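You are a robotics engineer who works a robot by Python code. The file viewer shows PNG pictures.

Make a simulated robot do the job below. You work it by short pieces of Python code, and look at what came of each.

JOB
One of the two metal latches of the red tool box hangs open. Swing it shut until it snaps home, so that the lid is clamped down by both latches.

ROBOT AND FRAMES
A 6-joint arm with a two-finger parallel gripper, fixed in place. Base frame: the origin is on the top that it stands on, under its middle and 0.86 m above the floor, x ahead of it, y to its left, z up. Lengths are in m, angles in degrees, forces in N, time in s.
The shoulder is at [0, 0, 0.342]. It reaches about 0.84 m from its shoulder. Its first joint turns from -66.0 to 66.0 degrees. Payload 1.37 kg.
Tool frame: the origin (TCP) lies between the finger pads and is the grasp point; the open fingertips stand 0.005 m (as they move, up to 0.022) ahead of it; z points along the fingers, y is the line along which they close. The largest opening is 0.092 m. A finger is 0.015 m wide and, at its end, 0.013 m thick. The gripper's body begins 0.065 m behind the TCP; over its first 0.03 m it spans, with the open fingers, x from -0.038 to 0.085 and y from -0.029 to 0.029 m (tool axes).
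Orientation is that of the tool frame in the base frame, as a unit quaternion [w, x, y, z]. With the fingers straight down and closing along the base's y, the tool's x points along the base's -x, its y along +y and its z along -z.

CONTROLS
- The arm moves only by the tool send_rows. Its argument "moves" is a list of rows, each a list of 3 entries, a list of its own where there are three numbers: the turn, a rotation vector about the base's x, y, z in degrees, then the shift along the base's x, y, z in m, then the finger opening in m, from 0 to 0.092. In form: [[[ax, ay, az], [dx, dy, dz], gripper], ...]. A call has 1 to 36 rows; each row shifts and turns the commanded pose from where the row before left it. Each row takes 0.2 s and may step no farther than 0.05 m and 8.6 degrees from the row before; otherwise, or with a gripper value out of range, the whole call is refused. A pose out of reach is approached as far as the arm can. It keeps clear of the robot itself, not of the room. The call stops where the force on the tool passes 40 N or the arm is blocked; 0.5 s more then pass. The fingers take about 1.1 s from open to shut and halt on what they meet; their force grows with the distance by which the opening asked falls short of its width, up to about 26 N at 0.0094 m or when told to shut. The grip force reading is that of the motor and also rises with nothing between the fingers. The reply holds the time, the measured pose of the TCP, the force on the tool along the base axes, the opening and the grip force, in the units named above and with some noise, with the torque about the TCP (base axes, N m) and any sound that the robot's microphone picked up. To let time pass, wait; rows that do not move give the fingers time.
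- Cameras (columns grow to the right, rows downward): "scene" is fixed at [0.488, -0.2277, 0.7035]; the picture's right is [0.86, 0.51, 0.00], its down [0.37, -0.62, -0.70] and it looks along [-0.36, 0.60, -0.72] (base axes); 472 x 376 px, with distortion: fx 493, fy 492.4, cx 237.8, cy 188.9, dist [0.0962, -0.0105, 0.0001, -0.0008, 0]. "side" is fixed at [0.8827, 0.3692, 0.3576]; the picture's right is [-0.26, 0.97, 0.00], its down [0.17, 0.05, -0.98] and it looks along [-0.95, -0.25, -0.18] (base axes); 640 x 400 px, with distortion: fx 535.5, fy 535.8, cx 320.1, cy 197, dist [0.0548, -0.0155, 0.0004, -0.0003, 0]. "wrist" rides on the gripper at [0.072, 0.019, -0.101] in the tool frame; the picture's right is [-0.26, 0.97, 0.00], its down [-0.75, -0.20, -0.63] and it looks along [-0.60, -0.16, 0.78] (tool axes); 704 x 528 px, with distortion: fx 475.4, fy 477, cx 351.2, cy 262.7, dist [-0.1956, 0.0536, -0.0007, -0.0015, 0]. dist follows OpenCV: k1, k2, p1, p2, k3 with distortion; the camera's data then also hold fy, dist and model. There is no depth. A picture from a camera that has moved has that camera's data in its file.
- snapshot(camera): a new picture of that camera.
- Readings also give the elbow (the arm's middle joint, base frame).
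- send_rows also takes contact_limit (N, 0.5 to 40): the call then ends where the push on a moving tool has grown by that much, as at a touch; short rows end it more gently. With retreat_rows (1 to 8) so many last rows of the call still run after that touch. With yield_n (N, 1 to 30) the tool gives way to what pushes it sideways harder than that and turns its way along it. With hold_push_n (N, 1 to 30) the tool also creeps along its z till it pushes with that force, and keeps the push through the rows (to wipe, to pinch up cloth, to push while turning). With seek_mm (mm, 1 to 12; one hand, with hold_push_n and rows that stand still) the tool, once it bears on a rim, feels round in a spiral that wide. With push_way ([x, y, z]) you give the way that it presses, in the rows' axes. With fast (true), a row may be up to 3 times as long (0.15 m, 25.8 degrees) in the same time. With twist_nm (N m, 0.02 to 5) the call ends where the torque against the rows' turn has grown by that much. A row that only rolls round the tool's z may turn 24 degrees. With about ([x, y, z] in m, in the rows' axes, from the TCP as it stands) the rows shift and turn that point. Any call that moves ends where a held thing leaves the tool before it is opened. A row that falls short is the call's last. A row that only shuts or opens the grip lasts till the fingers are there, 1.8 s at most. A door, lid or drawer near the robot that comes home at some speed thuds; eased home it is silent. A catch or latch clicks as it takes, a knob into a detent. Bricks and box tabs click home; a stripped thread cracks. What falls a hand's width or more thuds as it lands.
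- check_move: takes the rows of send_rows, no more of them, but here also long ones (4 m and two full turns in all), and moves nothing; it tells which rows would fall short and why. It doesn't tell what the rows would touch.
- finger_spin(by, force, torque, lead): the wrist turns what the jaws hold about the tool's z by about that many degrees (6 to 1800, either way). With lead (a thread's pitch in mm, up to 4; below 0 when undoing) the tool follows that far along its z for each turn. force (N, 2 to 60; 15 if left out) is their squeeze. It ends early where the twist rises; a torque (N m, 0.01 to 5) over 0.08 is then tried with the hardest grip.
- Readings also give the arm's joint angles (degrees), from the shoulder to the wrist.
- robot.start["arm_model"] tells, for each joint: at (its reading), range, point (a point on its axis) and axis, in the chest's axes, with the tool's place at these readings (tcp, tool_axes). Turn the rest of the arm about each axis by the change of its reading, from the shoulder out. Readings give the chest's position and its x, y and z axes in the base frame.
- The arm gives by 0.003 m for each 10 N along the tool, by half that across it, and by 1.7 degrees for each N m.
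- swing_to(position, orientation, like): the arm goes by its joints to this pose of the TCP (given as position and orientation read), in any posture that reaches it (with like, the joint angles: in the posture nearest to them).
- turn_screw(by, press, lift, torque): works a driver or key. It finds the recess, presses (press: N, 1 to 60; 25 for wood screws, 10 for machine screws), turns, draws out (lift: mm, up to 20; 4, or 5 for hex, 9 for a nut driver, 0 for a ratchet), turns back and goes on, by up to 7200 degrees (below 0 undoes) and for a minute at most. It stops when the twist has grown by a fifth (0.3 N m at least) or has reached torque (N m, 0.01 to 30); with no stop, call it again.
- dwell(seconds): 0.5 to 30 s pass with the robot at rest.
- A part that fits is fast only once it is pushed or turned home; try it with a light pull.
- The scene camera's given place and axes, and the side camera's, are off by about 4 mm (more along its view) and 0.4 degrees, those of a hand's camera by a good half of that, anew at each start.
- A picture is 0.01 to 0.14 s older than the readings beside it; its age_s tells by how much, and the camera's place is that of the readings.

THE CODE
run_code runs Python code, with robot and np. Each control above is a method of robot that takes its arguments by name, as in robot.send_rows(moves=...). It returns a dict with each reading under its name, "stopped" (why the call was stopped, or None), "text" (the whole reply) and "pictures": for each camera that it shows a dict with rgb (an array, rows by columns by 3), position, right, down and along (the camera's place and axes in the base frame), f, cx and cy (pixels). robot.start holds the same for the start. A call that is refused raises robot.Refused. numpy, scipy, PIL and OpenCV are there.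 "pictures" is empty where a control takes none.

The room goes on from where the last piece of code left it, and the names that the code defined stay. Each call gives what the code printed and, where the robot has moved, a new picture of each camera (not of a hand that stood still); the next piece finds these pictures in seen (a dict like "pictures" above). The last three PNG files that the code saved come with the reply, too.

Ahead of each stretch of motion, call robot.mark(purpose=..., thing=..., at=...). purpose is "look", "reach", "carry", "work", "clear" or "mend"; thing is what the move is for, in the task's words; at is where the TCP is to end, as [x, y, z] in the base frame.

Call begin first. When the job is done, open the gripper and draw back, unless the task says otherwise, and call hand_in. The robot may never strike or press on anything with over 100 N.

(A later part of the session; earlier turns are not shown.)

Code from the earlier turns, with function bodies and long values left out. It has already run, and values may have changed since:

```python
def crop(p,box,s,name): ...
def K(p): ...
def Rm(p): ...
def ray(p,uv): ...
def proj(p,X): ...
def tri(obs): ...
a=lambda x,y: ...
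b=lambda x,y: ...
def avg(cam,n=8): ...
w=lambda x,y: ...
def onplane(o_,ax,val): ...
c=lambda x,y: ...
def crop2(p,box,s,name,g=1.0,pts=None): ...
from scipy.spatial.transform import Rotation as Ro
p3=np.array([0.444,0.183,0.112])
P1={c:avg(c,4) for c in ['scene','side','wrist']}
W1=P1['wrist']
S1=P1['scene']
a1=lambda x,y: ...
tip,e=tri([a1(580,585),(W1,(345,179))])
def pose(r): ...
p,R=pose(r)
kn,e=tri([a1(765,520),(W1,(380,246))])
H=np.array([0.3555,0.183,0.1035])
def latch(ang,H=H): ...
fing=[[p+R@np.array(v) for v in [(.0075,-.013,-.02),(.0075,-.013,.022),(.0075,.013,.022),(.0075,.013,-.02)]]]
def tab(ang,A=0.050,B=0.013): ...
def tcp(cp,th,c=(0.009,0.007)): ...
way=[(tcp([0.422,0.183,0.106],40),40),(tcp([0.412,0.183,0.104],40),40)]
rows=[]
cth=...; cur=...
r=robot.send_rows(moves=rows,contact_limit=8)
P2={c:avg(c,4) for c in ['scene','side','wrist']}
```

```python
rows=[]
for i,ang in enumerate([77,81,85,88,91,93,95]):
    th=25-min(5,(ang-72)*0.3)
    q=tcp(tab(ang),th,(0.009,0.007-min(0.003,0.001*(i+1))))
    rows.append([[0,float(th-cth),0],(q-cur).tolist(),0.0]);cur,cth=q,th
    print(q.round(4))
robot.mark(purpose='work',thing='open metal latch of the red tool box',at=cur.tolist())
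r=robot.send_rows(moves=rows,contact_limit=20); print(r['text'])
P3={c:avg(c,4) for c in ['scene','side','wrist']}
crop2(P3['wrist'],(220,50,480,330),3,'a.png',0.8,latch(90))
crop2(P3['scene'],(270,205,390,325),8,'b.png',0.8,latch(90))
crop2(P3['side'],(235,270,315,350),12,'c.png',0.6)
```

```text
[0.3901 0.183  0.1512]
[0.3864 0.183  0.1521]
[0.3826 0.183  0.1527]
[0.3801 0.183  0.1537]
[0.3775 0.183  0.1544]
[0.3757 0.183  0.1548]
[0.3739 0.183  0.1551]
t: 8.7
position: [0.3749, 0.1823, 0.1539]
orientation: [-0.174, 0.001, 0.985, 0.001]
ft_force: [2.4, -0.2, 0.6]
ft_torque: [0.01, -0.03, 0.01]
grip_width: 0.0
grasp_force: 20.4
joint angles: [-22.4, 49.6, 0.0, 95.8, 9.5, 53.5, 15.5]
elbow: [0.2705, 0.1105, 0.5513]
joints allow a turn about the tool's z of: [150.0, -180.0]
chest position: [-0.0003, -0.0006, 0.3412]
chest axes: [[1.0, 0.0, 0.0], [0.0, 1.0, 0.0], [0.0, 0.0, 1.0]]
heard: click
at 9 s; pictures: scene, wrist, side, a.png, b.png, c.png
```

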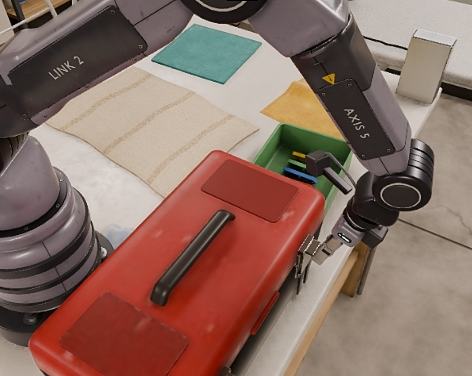

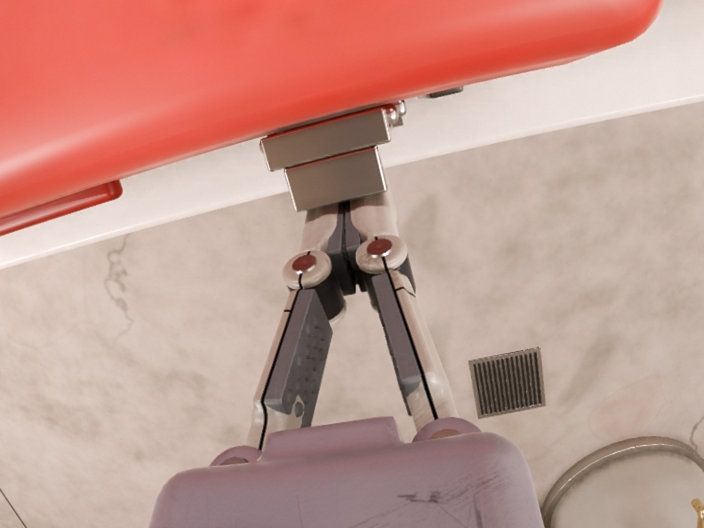

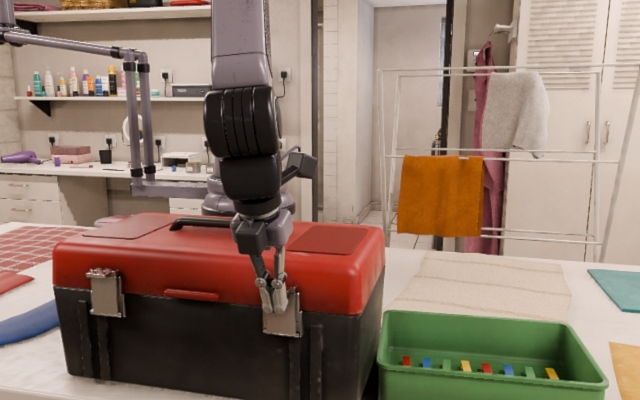

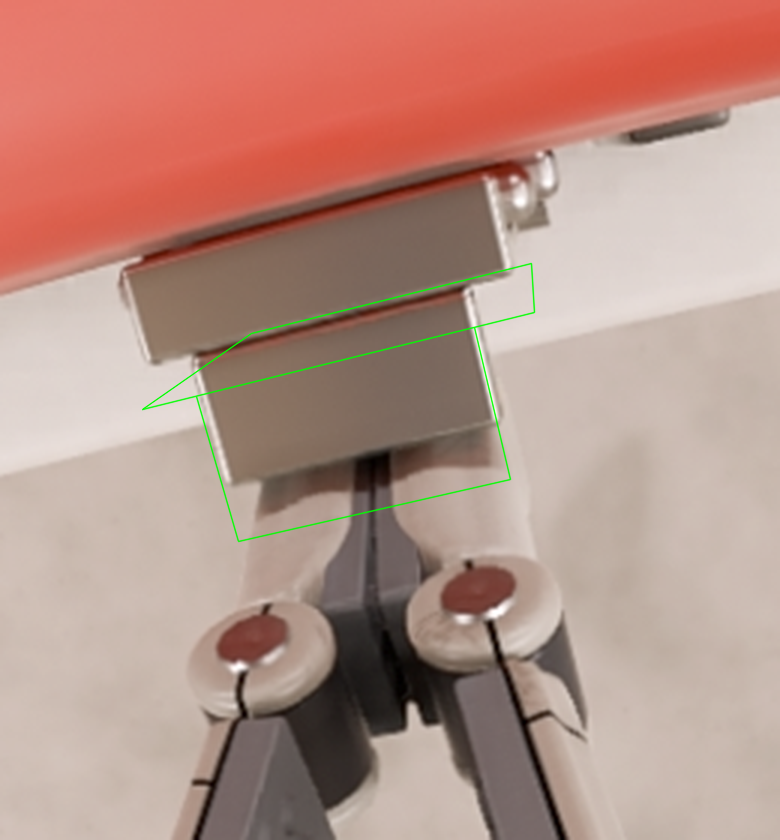

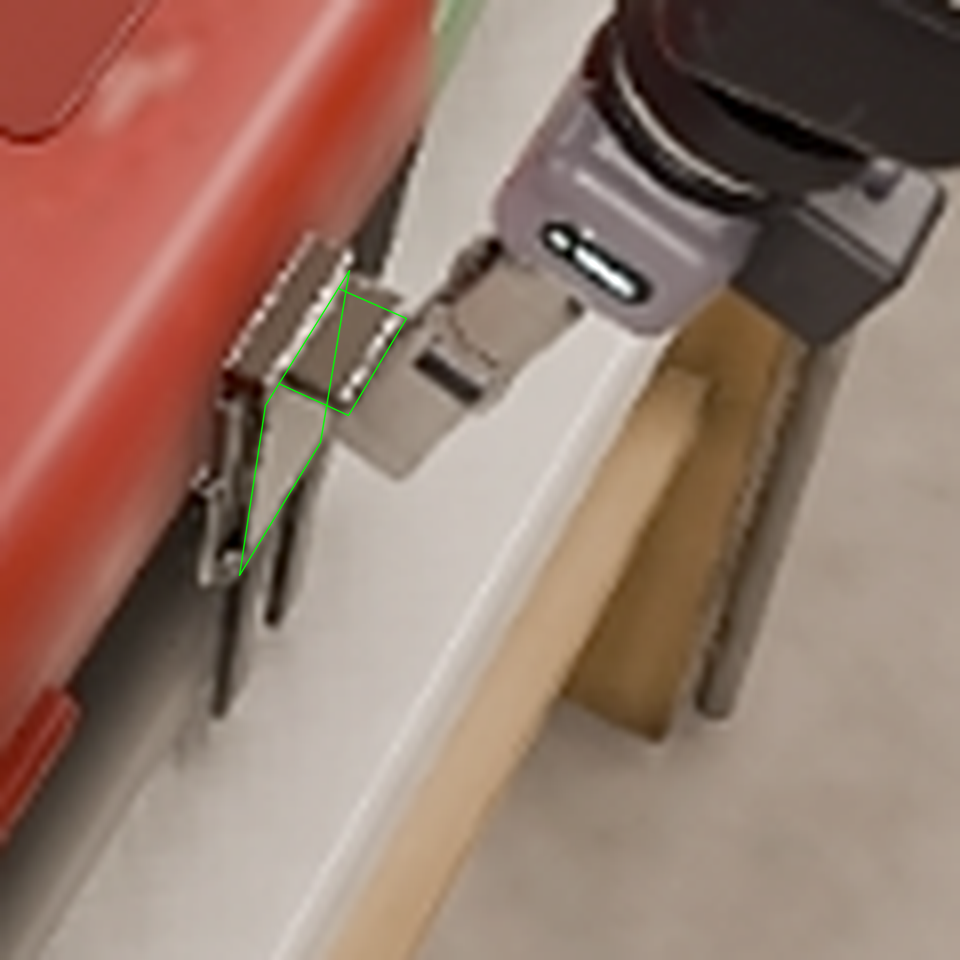

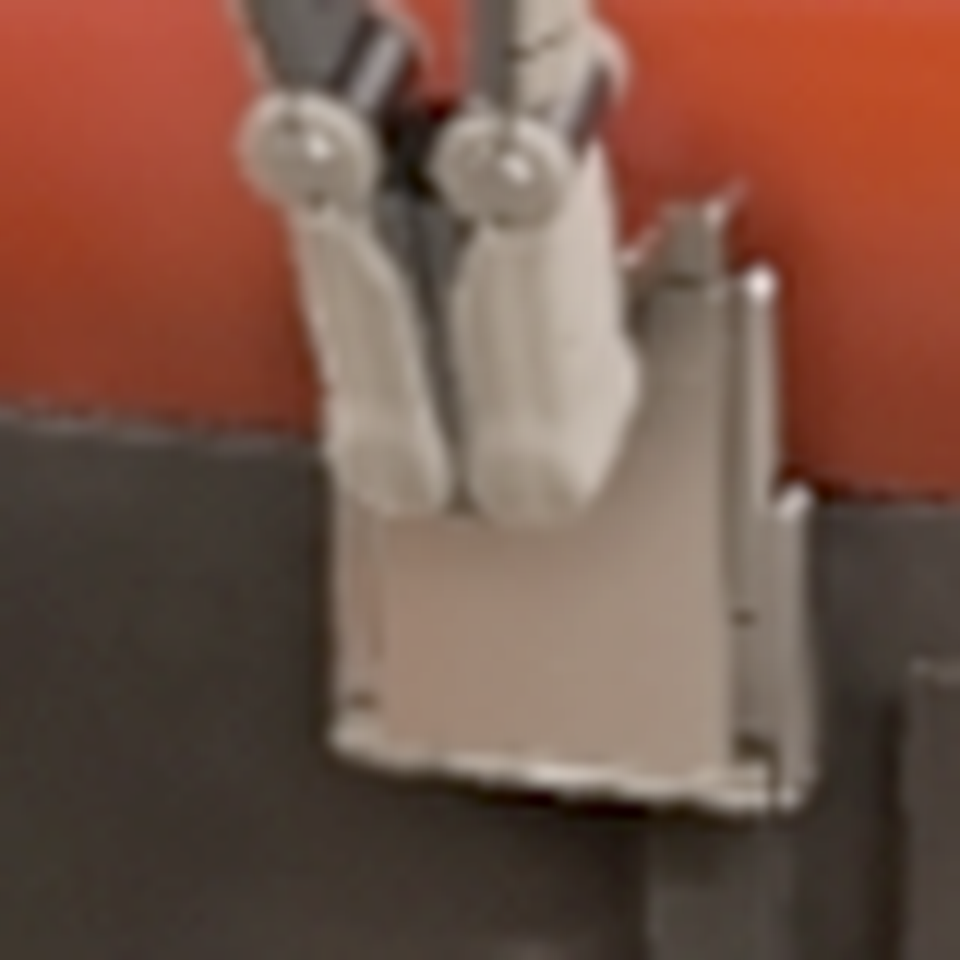

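```python
steps=[([0.008,0,0],0,0.0),([0.014,0,0.004],0,0.0),([0.014,0,0.014],-2,0.092),([0.010,0,0.024],-3,0.092),([0.006,0,0.03],-3,0.092),([0.002,0,0.026],-2,0.092),([0,0,0.018],0,0.092),([0,0,0.008],0,0.092)]
rows=[[[0,t,0],d,g] for d,t,g in steps]
end=cur+np.sum([d for d,_,_ in steps],0)
robot.mark(purpose='clear',thing='metal latch of the red tool box',at=end.tolist())
r=robot.send_rows(moves=rows); print(r['text'])
P4={c:avg(c,6) for c in ['scene','side','wrist']}
crop2(P4['side'],(60,240,330,360),5,'a.png',0.6)
crop2(P4['scene'],(200,215,360,376),6,'b.png',0.8)
crop2(P4['side'],(235,270,315,350),12,'c.png',0.6)
```

```text
t: 10.7
position: [0.4279, 0.1843, 0.2799]
orientation: [-0.087, 0.002, 0.996, 0.0]
ft_force: [-0.6, -0.9, -0.1]
ft_torque: [-0.01, -0.01, -0.02]
grip_width: 0.0921
grasp_force: 0.0
joint angles: [-21.7, 38.4, 0.0, 85.9, 4.1, 65.1, 19.8]
elbow: [0.2277, 0.0917, 0.6044]
joints allow a turn about the tool's z of: [150.0, -190.0]
chest position: [-0.0003, -0.0006, 0.3412]
chest axes: [[1.0, 0.0, 0.0], [0.0, 1.0, 0.0], [0.0, 0.0, 1.0]]
at 11 s; pictures: scene, wrist, side, a.png, b.png, c.png
```

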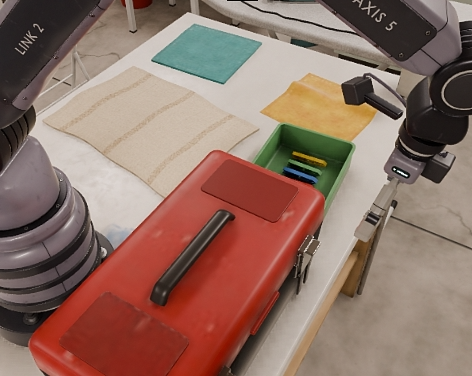

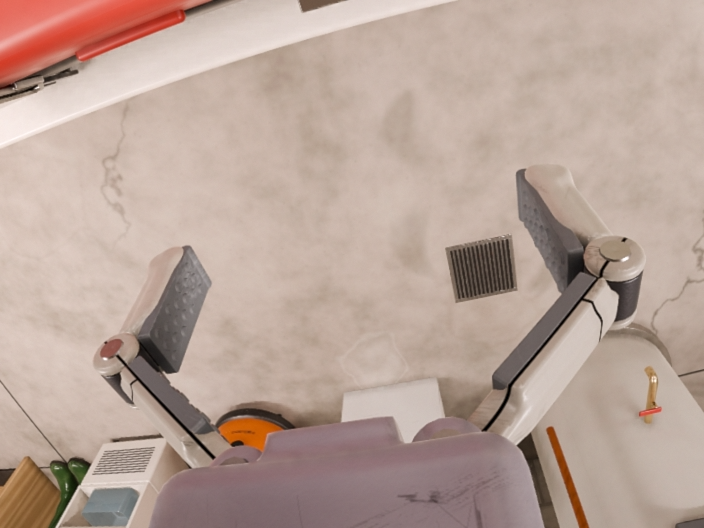

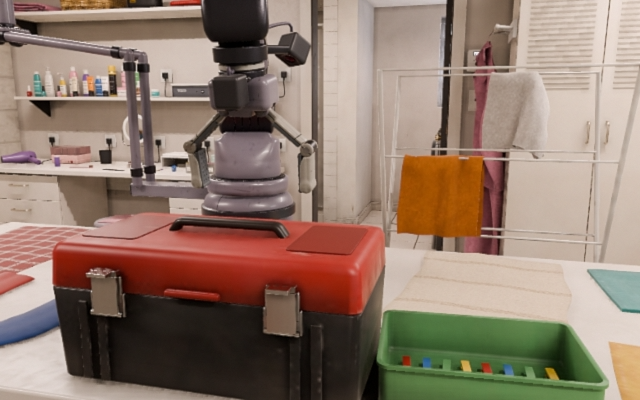

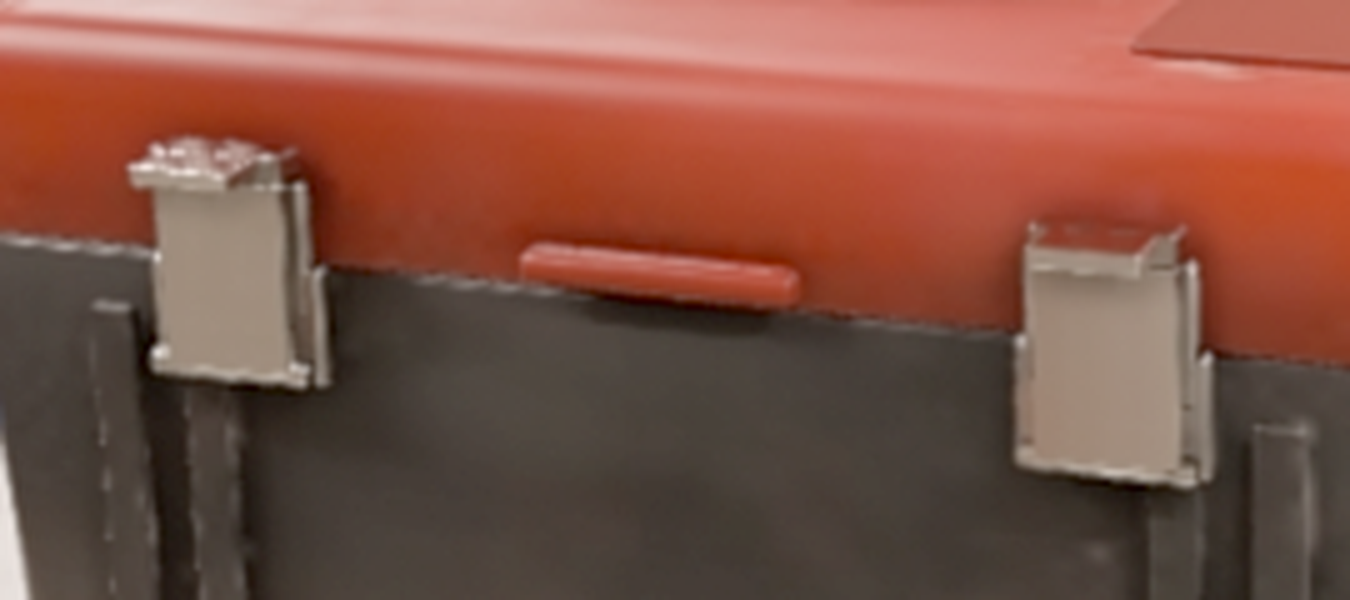

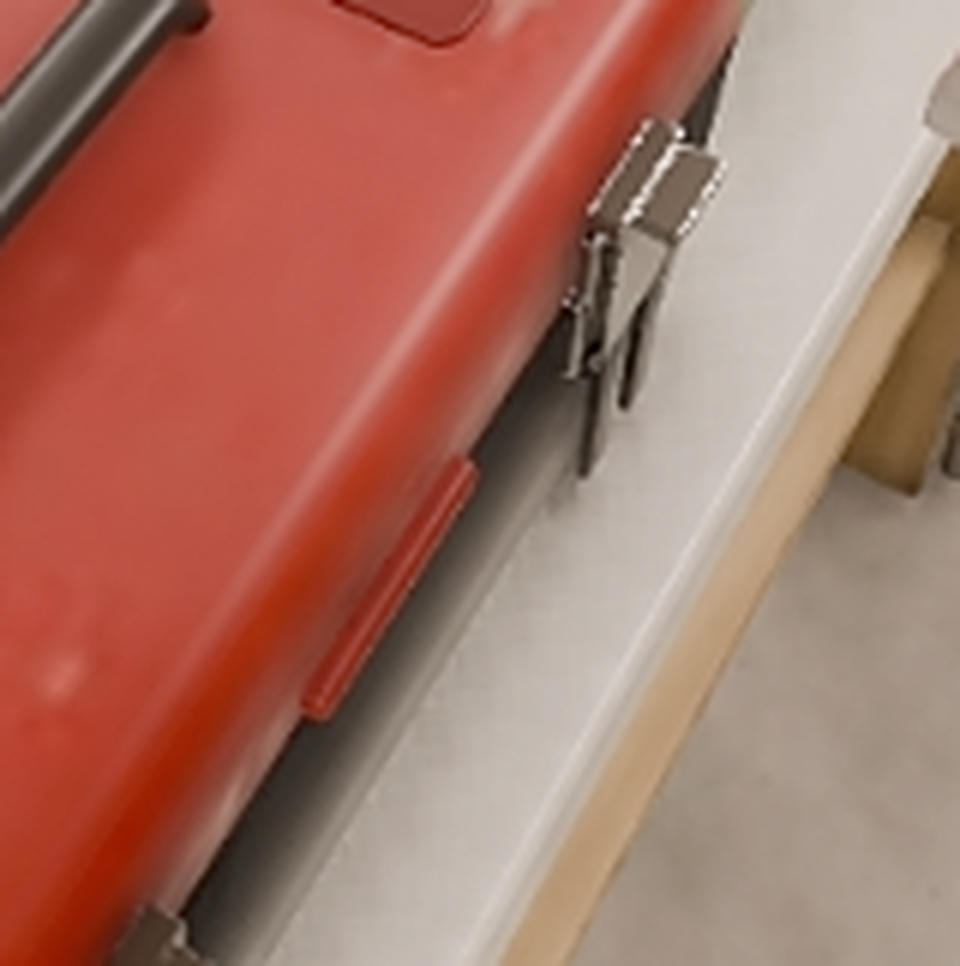

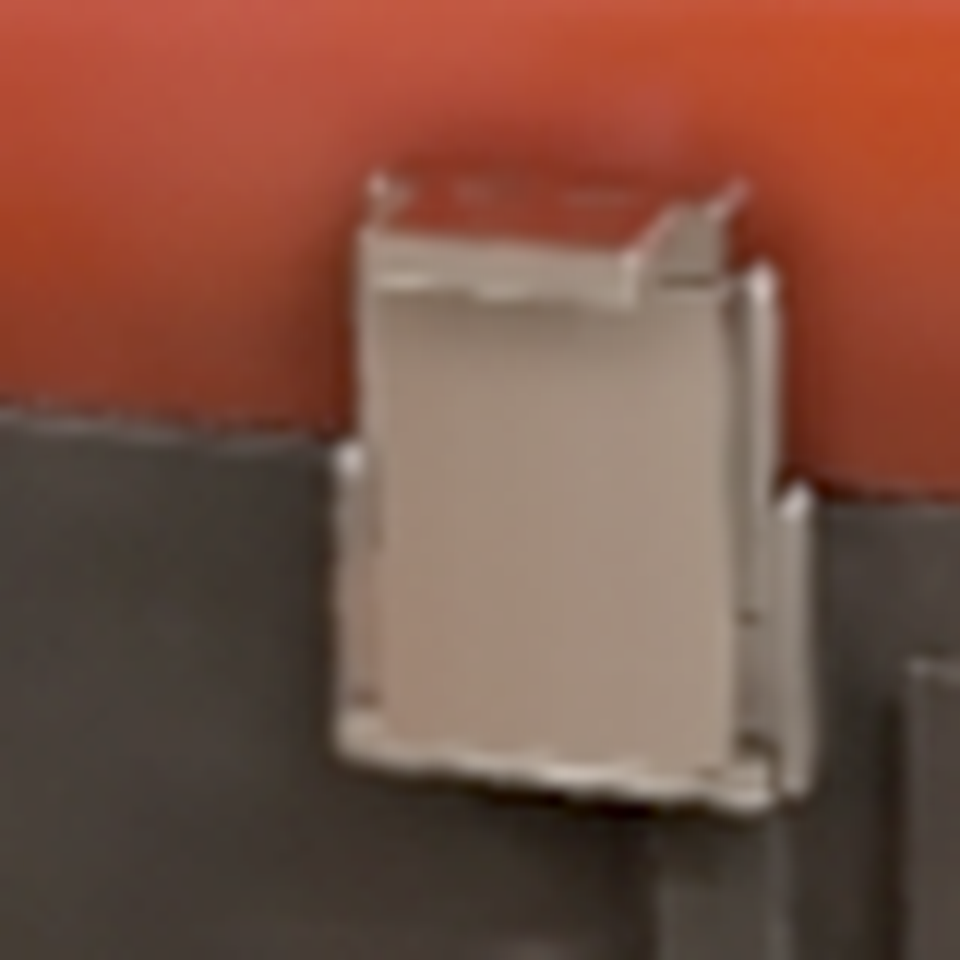

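Request:
hand_in()

```text
Handed in.
```

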